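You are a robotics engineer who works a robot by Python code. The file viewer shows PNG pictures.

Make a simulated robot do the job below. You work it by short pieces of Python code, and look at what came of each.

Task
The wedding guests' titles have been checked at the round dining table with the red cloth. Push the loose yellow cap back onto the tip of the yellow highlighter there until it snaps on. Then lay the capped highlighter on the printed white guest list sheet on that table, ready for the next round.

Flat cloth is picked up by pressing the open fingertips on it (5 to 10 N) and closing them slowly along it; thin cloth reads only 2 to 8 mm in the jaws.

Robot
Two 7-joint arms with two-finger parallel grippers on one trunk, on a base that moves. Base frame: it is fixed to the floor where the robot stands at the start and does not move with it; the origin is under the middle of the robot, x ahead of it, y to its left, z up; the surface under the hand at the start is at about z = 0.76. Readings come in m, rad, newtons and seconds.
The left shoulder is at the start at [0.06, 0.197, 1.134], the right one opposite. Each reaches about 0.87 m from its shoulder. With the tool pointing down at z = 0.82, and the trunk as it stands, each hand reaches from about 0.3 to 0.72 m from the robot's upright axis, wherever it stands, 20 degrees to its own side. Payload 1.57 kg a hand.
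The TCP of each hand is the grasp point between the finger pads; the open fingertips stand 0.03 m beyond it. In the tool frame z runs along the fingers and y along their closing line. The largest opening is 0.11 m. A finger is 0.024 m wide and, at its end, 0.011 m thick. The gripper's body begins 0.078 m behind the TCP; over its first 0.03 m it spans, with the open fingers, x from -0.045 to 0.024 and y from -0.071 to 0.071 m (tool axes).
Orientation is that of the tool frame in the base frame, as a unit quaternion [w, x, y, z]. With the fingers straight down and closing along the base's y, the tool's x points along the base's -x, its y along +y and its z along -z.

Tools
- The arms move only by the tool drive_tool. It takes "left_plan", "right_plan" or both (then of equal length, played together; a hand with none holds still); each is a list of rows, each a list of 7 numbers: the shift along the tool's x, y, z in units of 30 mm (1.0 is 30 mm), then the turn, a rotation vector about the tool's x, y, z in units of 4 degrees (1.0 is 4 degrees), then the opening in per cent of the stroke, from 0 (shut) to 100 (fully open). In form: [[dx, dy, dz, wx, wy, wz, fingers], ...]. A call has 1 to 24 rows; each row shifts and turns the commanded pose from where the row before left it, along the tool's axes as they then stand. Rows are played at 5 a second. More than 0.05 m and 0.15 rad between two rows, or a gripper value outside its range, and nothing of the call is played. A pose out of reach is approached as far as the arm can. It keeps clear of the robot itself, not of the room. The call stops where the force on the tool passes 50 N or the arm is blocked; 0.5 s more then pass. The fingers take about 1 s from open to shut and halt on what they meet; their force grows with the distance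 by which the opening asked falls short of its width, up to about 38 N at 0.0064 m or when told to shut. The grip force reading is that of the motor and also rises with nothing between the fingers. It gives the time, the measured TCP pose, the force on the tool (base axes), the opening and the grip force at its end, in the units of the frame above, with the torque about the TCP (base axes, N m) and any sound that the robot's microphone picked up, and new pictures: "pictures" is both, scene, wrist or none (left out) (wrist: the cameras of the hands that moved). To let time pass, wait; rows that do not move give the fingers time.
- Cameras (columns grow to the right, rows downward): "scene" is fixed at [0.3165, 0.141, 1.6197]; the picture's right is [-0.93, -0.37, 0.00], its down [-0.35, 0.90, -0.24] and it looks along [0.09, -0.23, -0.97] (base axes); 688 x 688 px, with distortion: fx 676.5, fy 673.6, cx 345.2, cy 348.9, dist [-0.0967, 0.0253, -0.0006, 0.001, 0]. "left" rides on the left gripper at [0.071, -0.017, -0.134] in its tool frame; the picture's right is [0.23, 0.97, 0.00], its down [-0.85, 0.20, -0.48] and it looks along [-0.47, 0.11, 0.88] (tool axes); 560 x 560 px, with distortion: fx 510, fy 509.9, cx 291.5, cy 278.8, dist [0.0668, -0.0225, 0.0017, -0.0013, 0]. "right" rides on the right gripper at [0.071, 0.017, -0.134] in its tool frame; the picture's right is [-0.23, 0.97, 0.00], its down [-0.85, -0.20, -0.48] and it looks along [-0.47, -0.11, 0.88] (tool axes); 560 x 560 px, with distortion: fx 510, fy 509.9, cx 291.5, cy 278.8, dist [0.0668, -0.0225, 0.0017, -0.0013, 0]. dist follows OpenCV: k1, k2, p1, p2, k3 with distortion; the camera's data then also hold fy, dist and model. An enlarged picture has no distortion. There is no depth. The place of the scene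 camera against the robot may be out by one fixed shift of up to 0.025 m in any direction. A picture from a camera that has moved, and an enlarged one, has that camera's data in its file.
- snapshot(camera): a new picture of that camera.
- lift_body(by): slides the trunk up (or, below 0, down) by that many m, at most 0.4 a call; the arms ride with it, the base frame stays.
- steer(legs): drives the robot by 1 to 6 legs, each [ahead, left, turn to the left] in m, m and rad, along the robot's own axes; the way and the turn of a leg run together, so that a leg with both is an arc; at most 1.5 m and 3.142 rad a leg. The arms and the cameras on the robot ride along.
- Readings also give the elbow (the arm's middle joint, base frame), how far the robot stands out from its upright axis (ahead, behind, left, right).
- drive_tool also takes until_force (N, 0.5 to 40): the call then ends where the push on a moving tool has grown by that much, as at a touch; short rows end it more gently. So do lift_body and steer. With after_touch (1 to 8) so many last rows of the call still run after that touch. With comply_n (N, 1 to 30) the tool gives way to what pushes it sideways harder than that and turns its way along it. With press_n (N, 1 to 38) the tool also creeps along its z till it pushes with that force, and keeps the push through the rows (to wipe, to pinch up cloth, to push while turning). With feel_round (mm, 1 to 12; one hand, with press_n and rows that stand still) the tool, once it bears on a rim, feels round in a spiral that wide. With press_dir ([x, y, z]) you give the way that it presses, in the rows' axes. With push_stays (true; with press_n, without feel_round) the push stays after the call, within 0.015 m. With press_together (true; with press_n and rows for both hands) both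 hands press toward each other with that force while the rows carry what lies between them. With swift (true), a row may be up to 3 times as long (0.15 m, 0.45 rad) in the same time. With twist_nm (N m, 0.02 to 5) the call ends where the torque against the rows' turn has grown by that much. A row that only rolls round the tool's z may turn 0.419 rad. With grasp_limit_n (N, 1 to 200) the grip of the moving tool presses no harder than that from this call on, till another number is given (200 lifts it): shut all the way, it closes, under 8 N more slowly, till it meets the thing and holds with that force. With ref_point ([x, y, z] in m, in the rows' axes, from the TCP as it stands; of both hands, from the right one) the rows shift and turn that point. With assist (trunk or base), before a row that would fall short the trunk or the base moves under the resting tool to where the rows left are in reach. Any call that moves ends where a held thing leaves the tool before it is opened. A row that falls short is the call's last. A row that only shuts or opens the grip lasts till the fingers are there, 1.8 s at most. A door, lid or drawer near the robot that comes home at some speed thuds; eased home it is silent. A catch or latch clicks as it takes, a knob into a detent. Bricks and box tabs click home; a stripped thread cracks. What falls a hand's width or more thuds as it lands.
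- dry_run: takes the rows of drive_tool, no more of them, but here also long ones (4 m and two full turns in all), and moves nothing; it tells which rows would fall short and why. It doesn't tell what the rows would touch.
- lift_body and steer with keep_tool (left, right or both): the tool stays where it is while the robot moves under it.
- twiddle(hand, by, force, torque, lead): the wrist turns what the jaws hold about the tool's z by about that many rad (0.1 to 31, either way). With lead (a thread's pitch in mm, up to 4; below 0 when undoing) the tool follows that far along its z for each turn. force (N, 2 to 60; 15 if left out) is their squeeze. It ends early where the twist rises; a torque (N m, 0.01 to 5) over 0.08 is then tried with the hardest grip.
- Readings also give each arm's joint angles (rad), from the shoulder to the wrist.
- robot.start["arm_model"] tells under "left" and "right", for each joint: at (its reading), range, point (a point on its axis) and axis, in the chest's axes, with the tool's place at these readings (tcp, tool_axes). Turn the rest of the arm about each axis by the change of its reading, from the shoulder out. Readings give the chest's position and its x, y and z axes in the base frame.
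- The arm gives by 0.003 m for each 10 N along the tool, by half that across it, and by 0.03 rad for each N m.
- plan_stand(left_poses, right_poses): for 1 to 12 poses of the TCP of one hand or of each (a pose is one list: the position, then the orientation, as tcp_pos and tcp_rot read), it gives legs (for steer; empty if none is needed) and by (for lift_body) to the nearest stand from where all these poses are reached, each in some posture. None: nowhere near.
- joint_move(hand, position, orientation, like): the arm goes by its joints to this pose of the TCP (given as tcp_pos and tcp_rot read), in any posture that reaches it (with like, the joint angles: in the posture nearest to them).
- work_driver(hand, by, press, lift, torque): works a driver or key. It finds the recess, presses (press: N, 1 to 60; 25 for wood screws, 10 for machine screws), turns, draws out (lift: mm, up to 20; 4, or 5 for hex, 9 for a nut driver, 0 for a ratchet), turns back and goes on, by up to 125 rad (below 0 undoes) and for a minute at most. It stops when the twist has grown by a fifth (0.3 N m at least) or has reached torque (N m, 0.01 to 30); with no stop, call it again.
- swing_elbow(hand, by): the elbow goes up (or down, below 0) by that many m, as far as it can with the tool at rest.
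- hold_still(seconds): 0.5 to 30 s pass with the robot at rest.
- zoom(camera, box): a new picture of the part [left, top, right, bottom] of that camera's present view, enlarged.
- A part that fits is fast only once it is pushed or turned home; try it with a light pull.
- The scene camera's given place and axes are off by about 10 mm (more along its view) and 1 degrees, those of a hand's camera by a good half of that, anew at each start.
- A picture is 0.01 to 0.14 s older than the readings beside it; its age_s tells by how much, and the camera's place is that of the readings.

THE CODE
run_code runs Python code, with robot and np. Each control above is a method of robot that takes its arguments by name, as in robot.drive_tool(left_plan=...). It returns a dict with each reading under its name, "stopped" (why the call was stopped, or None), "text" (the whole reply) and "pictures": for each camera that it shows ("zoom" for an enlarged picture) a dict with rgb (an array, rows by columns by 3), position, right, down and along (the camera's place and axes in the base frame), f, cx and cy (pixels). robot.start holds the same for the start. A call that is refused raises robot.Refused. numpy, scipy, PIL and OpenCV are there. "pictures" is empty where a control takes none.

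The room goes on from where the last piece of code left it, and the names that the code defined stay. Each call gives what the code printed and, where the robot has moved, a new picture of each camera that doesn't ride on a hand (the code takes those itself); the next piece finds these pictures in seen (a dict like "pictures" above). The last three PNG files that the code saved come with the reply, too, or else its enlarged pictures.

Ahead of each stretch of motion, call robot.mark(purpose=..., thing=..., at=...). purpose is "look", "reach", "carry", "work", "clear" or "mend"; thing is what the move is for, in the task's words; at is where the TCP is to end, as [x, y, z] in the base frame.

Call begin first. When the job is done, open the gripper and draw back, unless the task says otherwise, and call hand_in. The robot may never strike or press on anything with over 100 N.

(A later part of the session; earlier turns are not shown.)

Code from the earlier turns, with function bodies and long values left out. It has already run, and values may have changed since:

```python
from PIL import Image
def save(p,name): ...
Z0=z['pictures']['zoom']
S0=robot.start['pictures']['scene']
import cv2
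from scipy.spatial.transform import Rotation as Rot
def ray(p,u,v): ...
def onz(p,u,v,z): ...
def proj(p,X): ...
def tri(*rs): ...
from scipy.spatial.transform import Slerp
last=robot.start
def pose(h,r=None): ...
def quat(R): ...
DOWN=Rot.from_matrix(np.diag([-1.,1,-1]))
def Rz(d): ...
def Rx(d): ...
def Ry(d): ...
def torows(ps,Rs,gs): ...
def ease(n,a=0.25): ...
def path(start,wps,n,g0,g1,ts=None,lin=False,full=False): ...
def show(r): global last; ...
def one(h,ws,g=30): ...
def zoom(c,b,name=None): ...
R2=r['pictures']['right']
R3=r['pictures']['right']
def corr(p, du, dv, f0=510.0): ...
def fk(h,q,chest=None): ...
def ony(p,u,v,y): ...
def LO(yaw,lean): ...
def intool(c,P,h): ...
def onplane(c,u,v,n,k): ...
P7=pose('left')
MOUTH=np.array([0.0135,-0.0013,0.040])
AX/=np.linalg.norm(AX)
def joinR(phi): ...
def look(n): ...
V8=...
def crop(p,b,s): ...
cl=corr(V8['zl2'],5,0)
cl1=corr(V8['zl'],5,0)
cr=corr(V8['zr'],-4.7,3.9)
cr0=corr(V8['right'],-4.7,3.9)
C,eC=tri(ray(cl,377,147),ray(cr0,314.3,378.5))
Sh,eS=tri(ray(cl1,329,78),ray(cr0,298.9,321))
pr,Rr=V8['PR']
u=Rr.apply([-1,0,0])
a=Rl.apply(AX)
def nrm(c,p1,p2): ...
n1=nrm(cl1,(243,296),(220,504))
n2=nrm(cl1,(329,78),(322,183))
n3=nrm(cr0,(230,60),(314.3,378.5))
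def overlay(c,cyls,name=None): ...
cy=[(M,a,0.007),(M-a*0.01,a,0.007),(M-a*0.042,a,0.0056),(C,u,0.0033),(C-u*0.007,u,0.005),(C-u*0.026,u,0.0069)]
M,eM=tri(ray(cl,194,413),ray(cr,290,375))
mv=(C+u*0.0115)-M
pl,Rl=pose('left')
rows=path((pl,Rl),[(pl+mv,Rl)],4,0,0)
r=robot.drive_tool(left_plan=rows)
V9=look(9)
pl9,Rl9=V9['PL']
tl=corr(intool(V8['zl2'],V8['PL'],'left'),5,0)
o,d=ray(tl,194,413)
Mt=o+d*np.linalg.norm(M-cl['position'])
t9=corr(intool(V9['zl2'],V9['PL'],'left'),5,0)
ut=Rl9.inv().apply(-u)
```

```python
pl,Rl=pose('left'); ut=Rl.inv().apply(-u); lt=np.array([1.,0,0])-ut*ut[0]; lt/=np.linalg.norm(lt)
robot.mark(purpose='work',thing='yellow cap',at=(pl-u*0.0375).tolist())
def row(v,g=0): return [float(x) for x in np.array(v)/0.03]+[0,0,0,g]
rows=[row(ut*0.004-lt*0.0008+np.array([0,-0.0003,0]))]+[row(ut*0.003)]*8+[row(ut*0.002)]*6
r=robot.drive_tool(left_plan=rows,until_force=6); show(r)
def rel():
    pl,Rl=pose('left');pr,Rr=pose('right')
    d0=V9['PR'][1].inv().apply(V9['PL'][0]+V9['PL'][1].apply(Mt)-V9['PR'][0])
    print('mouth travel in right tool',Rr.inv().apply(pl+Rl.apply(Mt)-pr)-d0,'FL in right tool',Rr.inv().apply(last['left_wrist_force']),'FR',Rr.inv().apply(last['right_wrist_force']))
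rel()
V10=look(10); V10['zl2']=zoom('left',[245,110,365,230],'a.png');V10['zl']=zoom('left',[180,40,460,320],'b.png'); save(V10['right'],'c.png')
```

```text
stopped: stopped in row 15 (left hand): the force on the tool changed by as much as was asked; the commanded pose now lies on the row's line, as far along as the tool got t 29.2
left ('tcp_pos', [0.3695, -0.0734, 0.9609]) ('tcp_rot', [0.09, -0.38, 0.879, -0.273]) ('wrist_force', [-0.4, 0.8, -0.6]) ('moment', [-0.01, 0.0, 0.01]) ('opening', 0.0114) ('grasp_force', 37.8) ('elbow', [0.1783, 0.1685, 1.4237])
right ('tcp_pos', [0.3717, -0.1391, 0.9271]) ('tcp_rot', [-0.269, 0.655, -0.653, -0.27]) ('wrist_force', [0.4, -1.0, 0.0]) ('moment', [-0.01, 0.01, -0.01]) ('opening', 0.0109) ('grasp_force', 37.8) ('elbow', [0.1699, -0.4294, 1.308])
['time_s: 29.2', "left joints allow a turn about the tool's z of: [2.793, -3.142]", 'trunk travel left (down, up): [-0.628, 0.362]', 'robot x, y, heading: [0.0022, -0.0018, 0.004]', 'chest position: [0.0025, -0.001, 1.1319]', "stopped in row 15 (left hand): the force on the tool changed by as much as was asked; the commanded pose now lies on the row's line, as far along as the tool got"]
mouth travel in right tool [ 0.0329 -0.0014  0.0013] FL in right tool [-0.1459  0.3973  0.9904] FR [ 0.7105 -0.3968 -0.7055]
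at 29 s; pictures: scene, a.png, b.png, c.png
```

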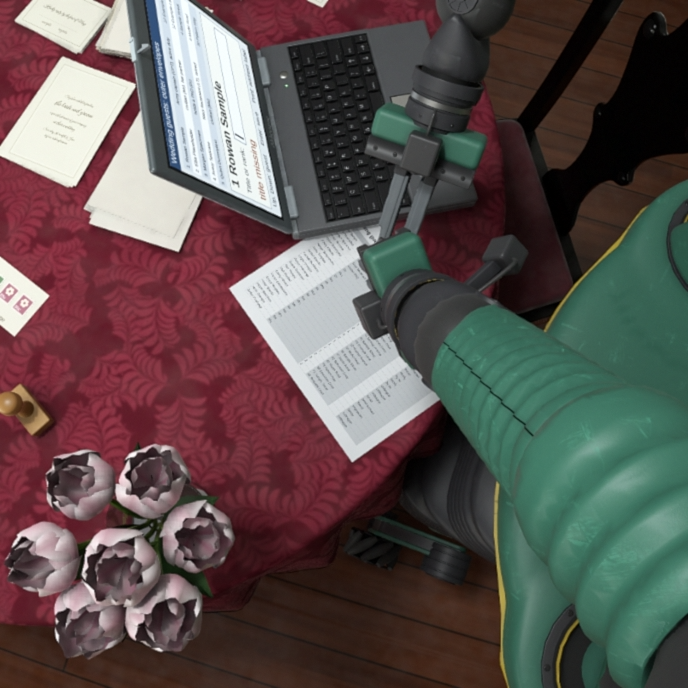

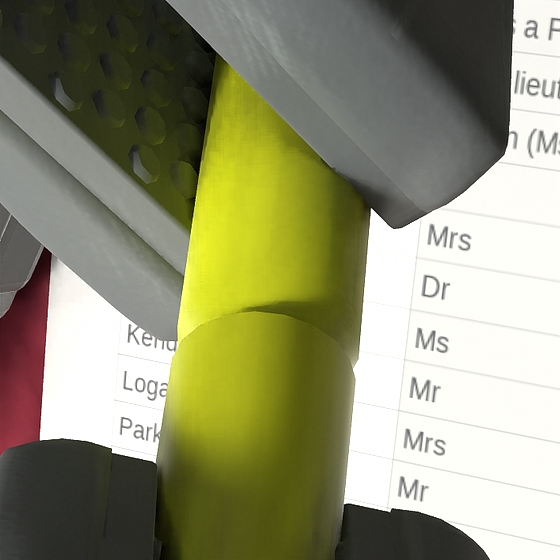

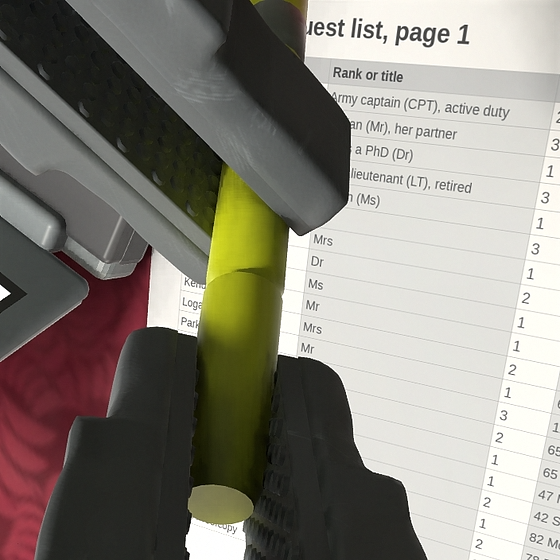

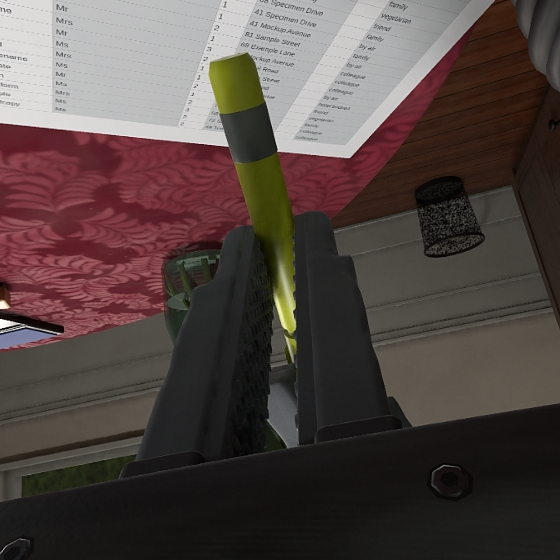

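```python
G0=zoom('right',[245,285,339,379])
pl,Rl=pose('left'); ut=Rl.inv().apply(-u)
robot.mark(purpose='work',thing='yellow cap',at=(pl-u*0.008).tolist())
r=robot.drive_tool(left_plan=[row(ut*0.001)]*15,until_force=26); show(r); rel()
V11=look(11); V11['zl2']=zoom('left',[245,110,365,230],'a.png'); G1=zoom('right',[245,285,339,379])
Image.fromarray(np.hstack([G0['rgb'],G1['rgb']])).save('b.png'); Image.fromarray(np.hstack([V11['left']['rgb'],V11['right']['rgb']])).save('c.png')
```

```text
stopped: None t 32.4
left ('tcp_pos', [0.3707, -0.0806, 0.9558]) ('tcp_rot', [0.092, -0.382, 0.878, -0.274]) ('wrist_force', [0.9, 17.9, 15.9]) ('moment', [-0.09, -0.01, 0.01]) ('opening', 0.0114) ('grasp_force', 37.3) ('elbow', [0.1825, 0.164, 1.4155])
right ('tcp_pos', [0.3742, -0.1445, 0.9231]) ('tcp_rot', [-0.265, 0.656, -0.656, -0.263]) ('wrist_force', [-0.8, -16.6, -16.1]) ('moment', [-0.36, -0.02, 0.08]) ('opening', 0.0109) ('grasp_force', 37.5) ('elbow', [0.1699, -0.4307, 1.3078])
['time_s: 32.4', "left joints allow a turn about the tool's z of: [1.571, -3.491]", 'trunk travel left (down, up): [-0.628, 0.362]', 'robot x, y, heading: [0.0022, -0.0018, 0.004]', 'chest position: [0.0025, -0.0012, 1.1319]', 'heard: snap']
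mouth travel in right tool [ 0.0346 -0.0002  0.0003] FL in right tool [-23.9229  -0.9228   0.934 ] FR [23.124   0.8247  0.1111]
at 32 s; pictures: scene, a.png, b.png, c.png
```

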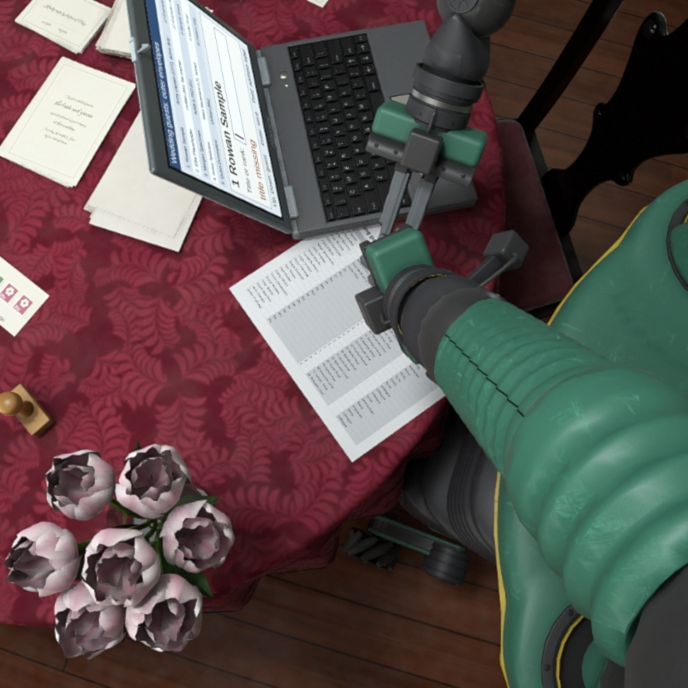

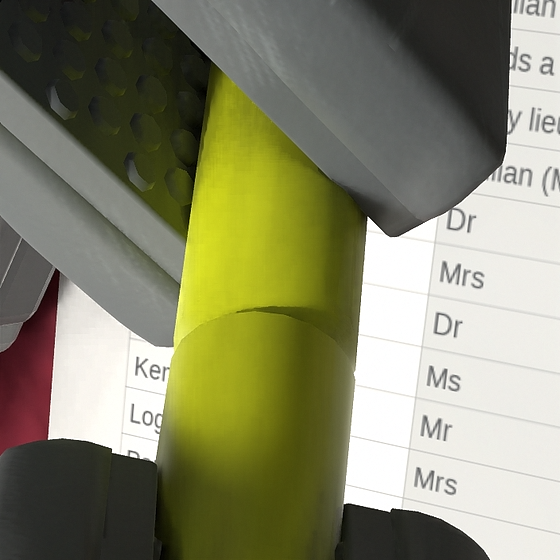

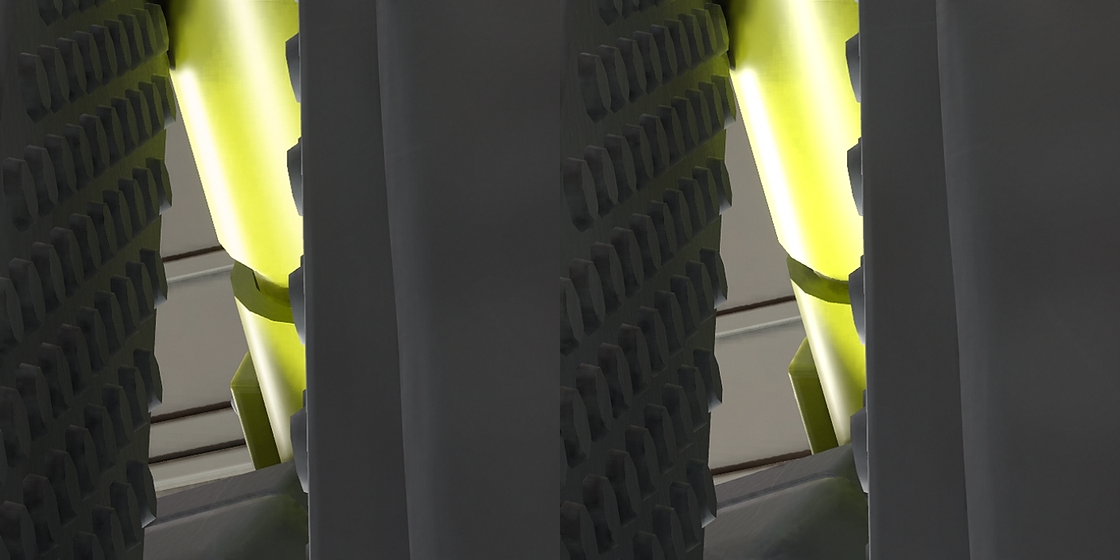

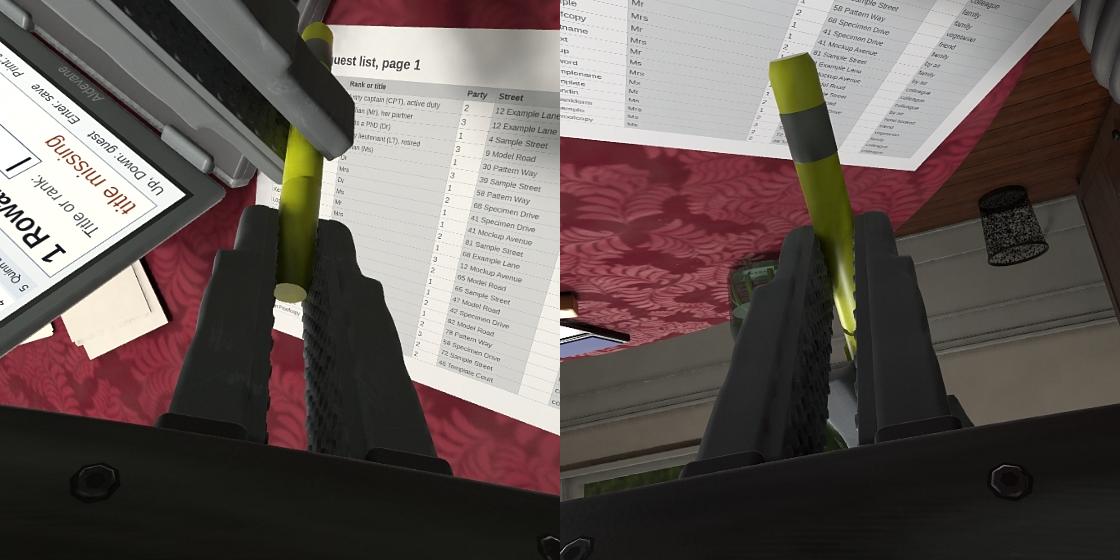

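```python
pl,Rl=pose('left')
robot.mark(purpose='work',thing='yellow cap',at=(pl+u*0.008).tolist())
r=robot.drive_tool(left_plan=[row(-ut*s) for s in (0.004,0.005,0.004,0.0022)]+[row([0,0,0])]*3); show(r); rel()
G2=zoom('right',[245,285,339,379]); z=zoom('left',[245,110,365,230],'a.png')
Image.fromarray(np.hstack([G1['rgb'],G2['rgb']])).save('b.png')
```

```text
stopped: None t 33.9
left ('tcp_pos', [0.3693, -0.0756, 0.96]) ('tcp_rot', [0.089, -0.38, 0.879, -0.273]) ('wrist_force', [-0.3, -1.0, -0.9]) ('moment', [-0.04, -0.02, 0.03]) ('opening', 0.0114) ('grasp_force', 38.0) ('elbow', [0.1782, 0.1683, 1.4211])
right ('tcp_pos', [0.3717, -0.1387, 0.9263]) ('tcp_rot', [-0.27, 0.654, -0.653, -0.27]) ('wrist_force', [0.4, 0.3, 0.0]) ('moment', [0.04, -0.01, 0.0]) ('opening', 0.0109) ('grasp_force', 37.8) ('elbow', [0.1733, -0.4297, 1.3062])
['time_s: 33.9', "left joints allow a turn about the tool's z of: [2.793, -3.142]", 'trunk travel left (down, up): [-0.628, 0.362]', 'robot x, y, heading: [0.0022, -0.0018, 0.004]', 'chest position: [0.0025, -0.0011, 1.1319]']
mouth travel in right tool [ 0.0349 -0.0011 -0.0004] FL in right tool [ 1.3432  0.3018 -0.0681] FR [-0.212  -0.4004  0.2115]
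at 34 s; pictures: scene, a.png, b.png
```

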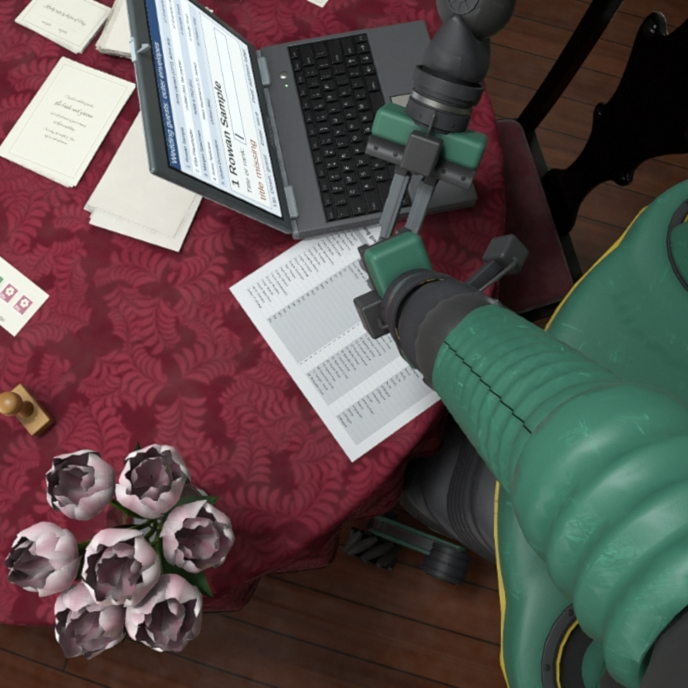

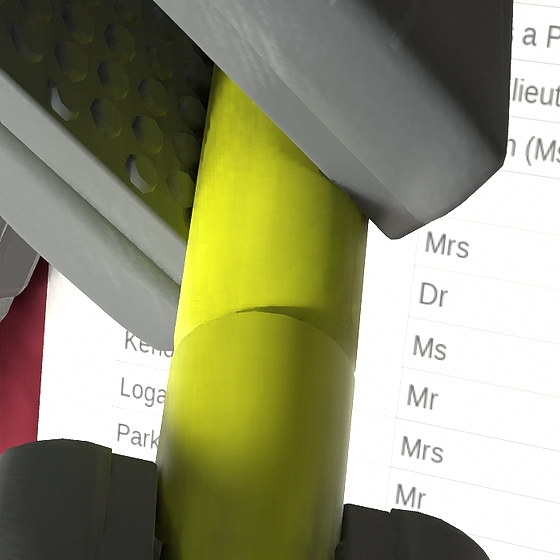

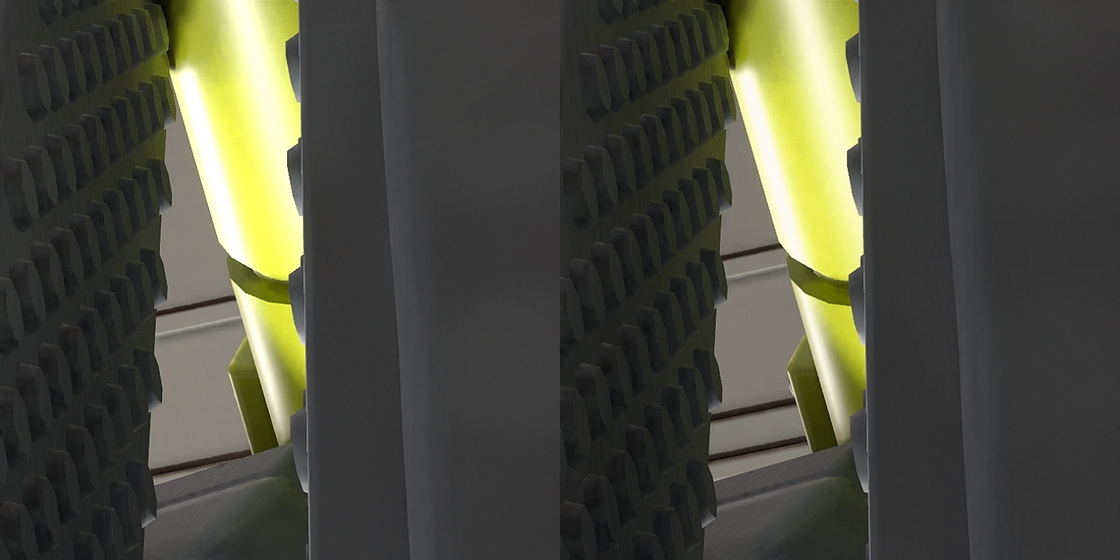

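```python
r=robot.drive_tool(left_plan=[row(-ut*0.0015)]+[row([0,0,0])]*3); show(r); rel()
G3=zoom('right',[245,285,339,379])
Image.fromarray(np.hstack([G2['rgb'],G3['rgb']])).save('b.png')
```

```text
stopped: None t 34.8
left ('tcp_pos', [0.3695, -0.0751, 0.9604]) ('tcp_rot', [0.088, -0.381, 0.879, -0.273]) ('wrist_force', [-0.2, -2.2, -2.0]) ('moment', [-0.1, 0.06, 0.05]) ('opening', 0.0114) ('grasp_force', 37.7) ('elbow', [0.1782, 0.1683, 1.4211])
right ('tcp_pos', [0.3718, -0.1382, 0.9266]) ('tcp_rot', [0.271, -0.653, 0.653, 0.271]) ('wrist_force', [0.6, 2.9, 2.1]) ('moment', [0.08, 0.02, -0.08]) ('opening', 0.0109) ('grasp_force', 37.4) ('elbow', [0.1699, -0.4294, 1.3075])
['time_s: 34.8', "left joints allow a turn about the tool's z of: [2.793, -3.142]", 'trunk travel left (down, up): [-0.628, 0.362]', 'robot x, y, heading: [0.0022, -0.0018, 0.004]', 'chest position: [0.0026, -0.0011, 1.1319]']
mouth travel in right tool [ 0.0349 -0.0011 -0.0004] FL in right tool [ 2.9697  0.2    -0.1454] FR [-3.5348 -0.6     0.5705]
at 35 s; pictures: scene, b.png
```

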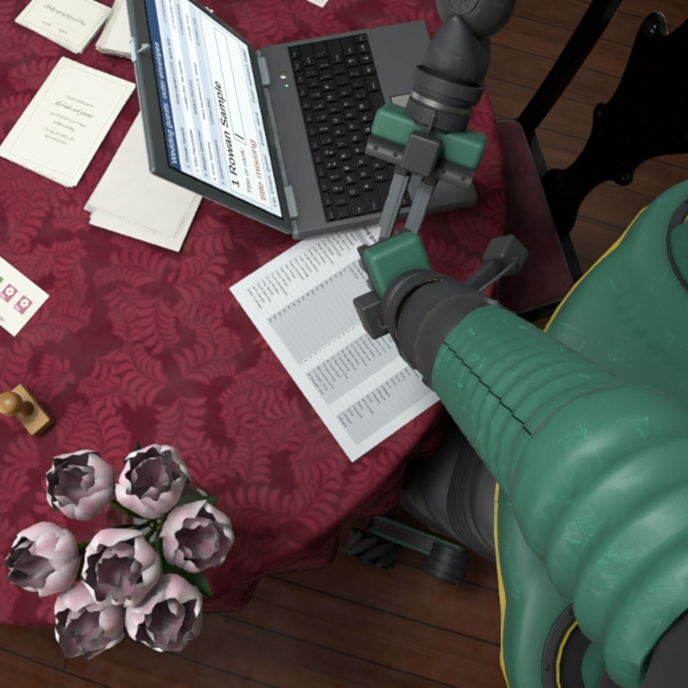

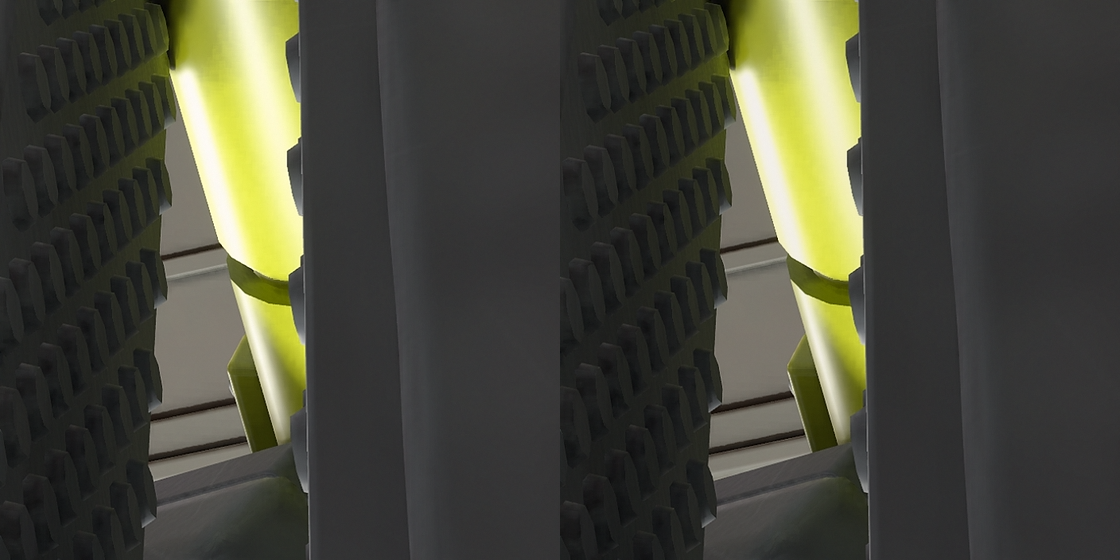

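```python
pl,Rl=pose('left');pr,Rr=pose('right')
clip=Rr.inv().apply(Rl.apply(P7[1].inv().apply([np.cos(0.1),np.sin(0.1),0]))); print('clip in right tool',clip)
pe=np.array([0.335,0.11,1.01]); Re=Slerp([0,1],Rot.concatenate([Rl,DOWN]))(0.85)
robot.mark(purpose='clear',thing='yellow cap',at=pe.tolist())
rows=[row(ut*0.001,25),row([0,0,0],45)]+path((pl,Rl),[(pl+u*0.03-Rl.apply([0,0,0.025]),Rl),(pe,Re)],12,50,100)
d=robot.dry_run(left_plan=rows)['text']; print(d)
if d.startswith('every'):
    r=robot.drive_tool(left_plan=rows,pictures='both'); show(r)
    save(robot.snapshot(camera='right')['pictures']['right'],'a.png'); z=zoom('scene',[325,200,445,320],'b.png')
```

```text
clip in right tool [-0.0007 -0.9263  0.3769]
max step 0.02459470982960731 0.10471496610200015
every row is in reach
stopped: None t 38.8
left ('tcp_pos', [0.3357, 0.1108, 1.0093]) ('tcp_rot', [0.015, -0.06, 0.997, -0.044]) ('wrist_force', [-0.1, 0.6, -0.2]) ('moment', [-0.02, 0.01, -0.01]) ('opening', 0.1101) ('grasp_force', 0.1) ('elbow', [0.0971, 0.2358, 1.4404])
right ('tcp_pos', [0.3716, -0.139, 0.9262]) ('tcp_rot', [-0.269, 0.654, -0.653, -0.269]) ('wrist_force', [0.3, -0.1, -0.1]) ('moment', [0.01, 0.02, -0.04]) ('opening', 0.0109) ('grasp_force', 38.3) ('elbow', [0.172, -0.4284, 1.3094])
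['time_s: 38.8', "left joints allow a turn about the tool's z of: [4.538, -2.618]", 'trunk travel left (down, up): [-0.628, 0.362]', 'robot x, y, heading: [0.0022, -0.0018, 0.004]', 'chest position: [0.0024, -0.0007, 1.1319]']
at 39 s; pictures: scene, a.png, b.png
```

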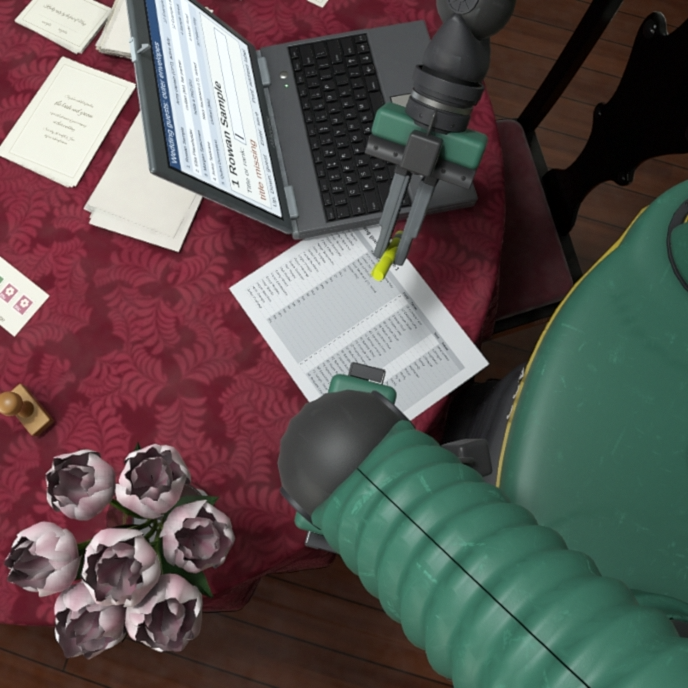

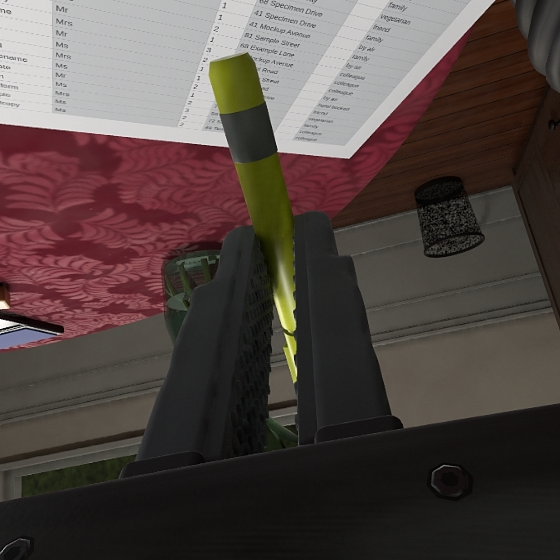

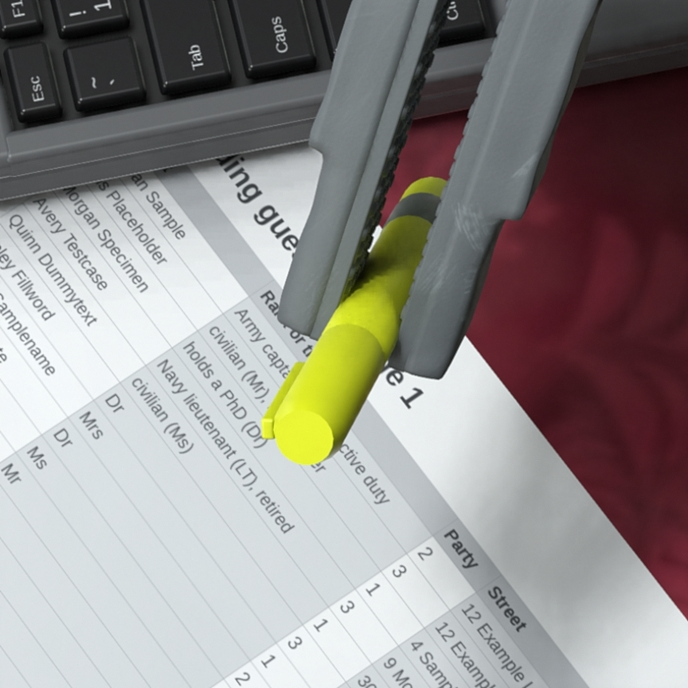

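```python
RD=Rz(90)*DOWN; pt=np.array([0.395,-0.062,0.791])
robot.mark(purpose='carry',thing='capped yellow highlighter',at=pt.tolist())
rows=path(pose('right'),[(pt+[-0.003,-0.008,0.04],Rx(3)*RD),(pt+[0,0,0.009],RD)],11,0,0)
d=robot.dry_run(right_plan=rows)['text']; print(d)
if d.startswith('every'):
    r=robot.drive_tool(right_plan=rows); show(r)
    if r['stopped'] is None:
        r=robot.drive_tool(right_plan=[row([0,0,0.002])]*7,until_force=2); show(r)
    save(robot.snapshot(camera='right')['pictures']['right'],'a.png'); save(robot.snapshot(camera='left')['pictures']['left'],'b.png')
```

```text
max step 0.021147258094117532 0.09318290085859889
every row is in reach
stopped: None t 42.0
left ('tcp_pos', [0.3363, 0.1125, 1.0088]) ('tcp_rot', [0.015, -0.061, 0.997, -0.045]) ('wrist_force', [0.2, 0.7, -0.6]) ('moment', [0.01, 0.0, -0.01]) ('opening', 0.1101) ('grasp_force', 0.1) ('elbow', [0.0977, 0.2317, 1.4426])
right ('tcp_pos', [0.3953, -0.0612, 0.7994]) ('tcp_rot', [0.001, 0.708, -0.706, 0.001]) ('wrist_force', [1.4, 0.5, -0.3]) ('moment', [-0.01, 0.0, 0.0]) ('opening', 0.0109) ('grasp_force', 38.5) ('elbow', [0.2912, -0.1304, 1.3302])
['time_s: 42.0', "right joints allow a turn about the tool's z of: [1.571, -2.793]", 'trunk travel left (down, up): [-0.628, 0.362]', 'robot x, y, heading: [0.0022, -0.0018, 0.004]', 'chest position: [0.0012, 0.0007, 1.1321]']
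stopped: stopped in row 7 (right hand): the force on the tool changed by as much as was asked; the commanded pose now lies on the row's line, as far along as the tool got t 43.9
left ('tcp_pos', [0.3363, 0.1125, 1.0088]) ('tcp_rot', [0.015, -0.061, 0.997, -0.045]) ('wrist_force', [0.8, 0.0, 0.0]) ('moment', [0.01, -0.03, 0.0]) ('opening', 0.1101) ('grasp_force', 0.1) ('elbow', [0.0977, 0.2317, 1.4426])
right ('tcp_pos', [0.3953, -0.0612, 0.7915]) ('tcp_rot', [0.001, 0.708, -0.706, 0.001]) ('wrist_force', [2.0, -0.7, 1.2]) ('moment', [0.01, 0.0, -0.02]) ('opening', 0.0109) ('grasp_force', 37.4) ('elbow', [0.2973, -0.1273, 1.323])
['time_s: 43.9', "right joints allow a turn about the tool's z of: [1.571, -2.793]", 'trunk travel left (down, up): [-0.628, 0.362]', 'robot x, y, heading: [0.0022, -0.0018, 0.004]', 'chest position: [0.0011, 0.0007, 1.1321]', "stopped in row 7 (right hand): the force on the tool changed by as much as was asked; the commanded pose now lies on the row's line, as far along as the tool got"]
at 44 s; pictures: scene, a.png, b.png
```

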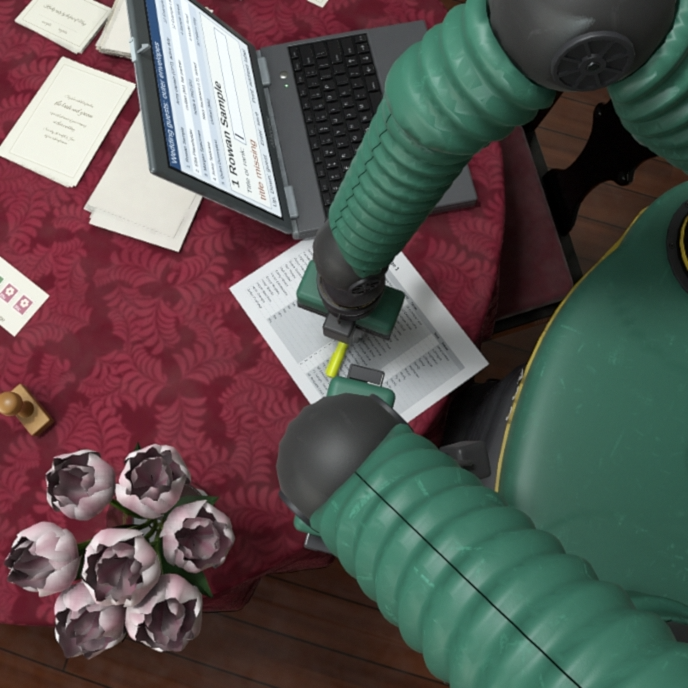

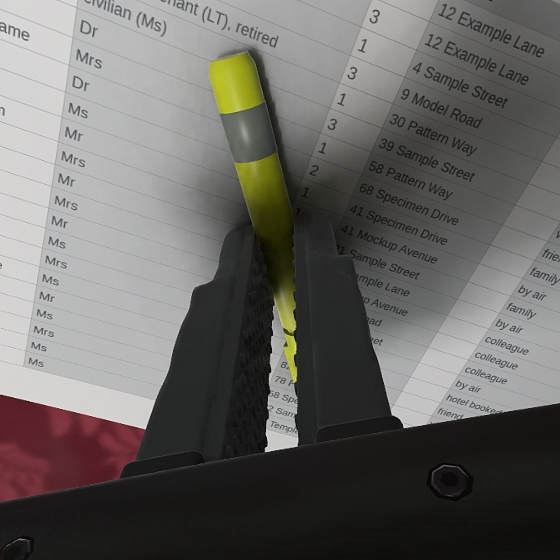

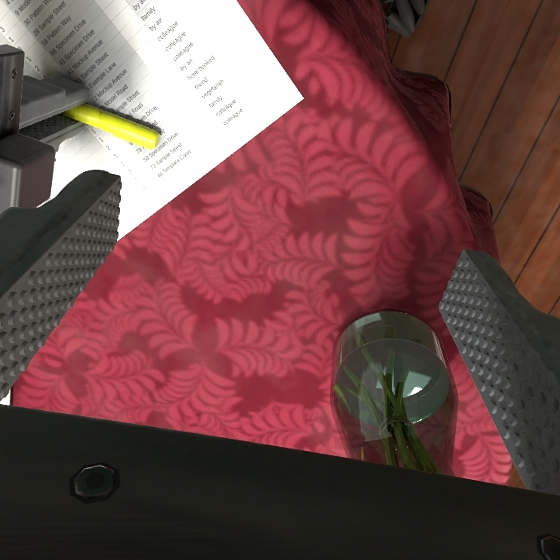

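```python
p,R=pose('right'); pe=np.array([0.37,-0.14,0.98])
robot.mark(purpose='clear',thing='capped yellow highlighter',at=pe.tolist())
rows=[row([0,0,0],14),row([0,0,0],22)]+path((p,R),[(p+[0,-0.004,0.045],R),(pe,R)],10,28,100)
d=robot.dry_run(right_plan=rows)['text']; print(d)
if d.startswith('every'):
    r=robot.drive_tool(right_plan=rows,pictures='both'); show(r)
    SE=r['pictures']['scene']; save(r['pictures']['right'],'a.png'); ZE=zoom('scene',[290,270,410,390],'b.png')
    Image.fromarray(((SE['rgb'].astype(int)+S0['rgb'])//2).astype(np.uint8)).save('c.png')
```

```text
max step 0.02778212221826362 0.0
every row is in reach
stopped: None t 47.3
left ('tcp_pos', [0.3362, 0.1122, 1.009]) ('tcp_rot', [0.015, -0.061, 0.997, -0.045]) ('wrist_force', [-0.9, 0.2, -1.0]) ('moment', [0.02, 0.03, 0.01]) ('opening', 0.1101) ('grasp_force', 0.0) ('elbow', [0.0977, 0.2317, 1.4426])
right ('tcp_pos', [0.3705, -0.1409, 0.9783]) ('tcp_rot', [-0.003, 0.708, -0.706, 0.001]) ('wrist_force', [0.9, 0.0, 0.4]) ('moment', [-0.02, -0.03, -0.01]) ('opening', 0.1098) ('grasp_force', 0.2) ('elbow', [0.1446, -0.1965, 1.4328])
['time_s: 47.3', "right joints allow a turn about the tool's z of: [4.538, -1.745]", 'trunk travel left (down, up): [-0.628, 0.362]', 'robot x, y, heading: [0.0022, -0.0018, 0.004]', 'chest position: [0.0008, 0.0003, 1.1321]']
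at 47 s; pictures: scene, a.png, b.png, c.png
```

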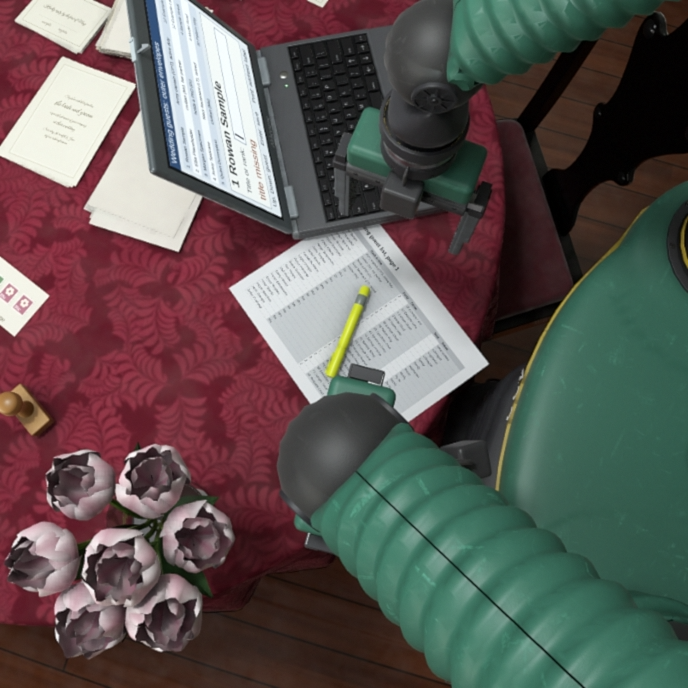

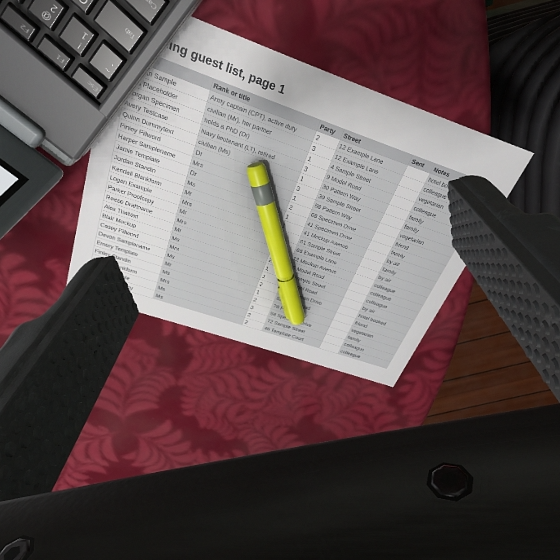

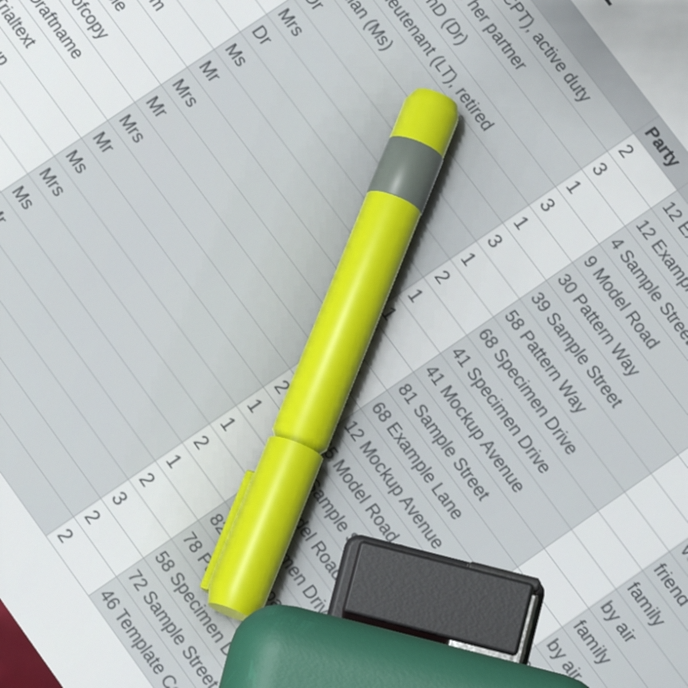

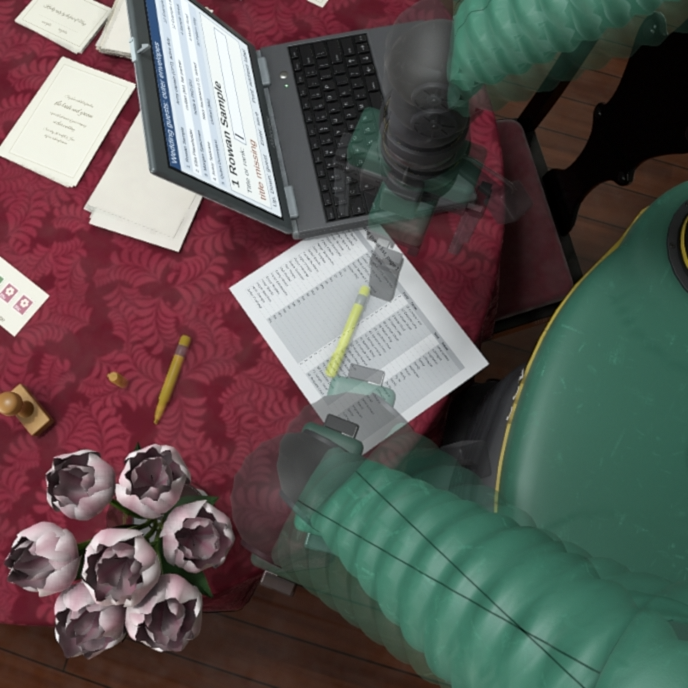

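Request:
hand_in()

```text
Handed in.
```

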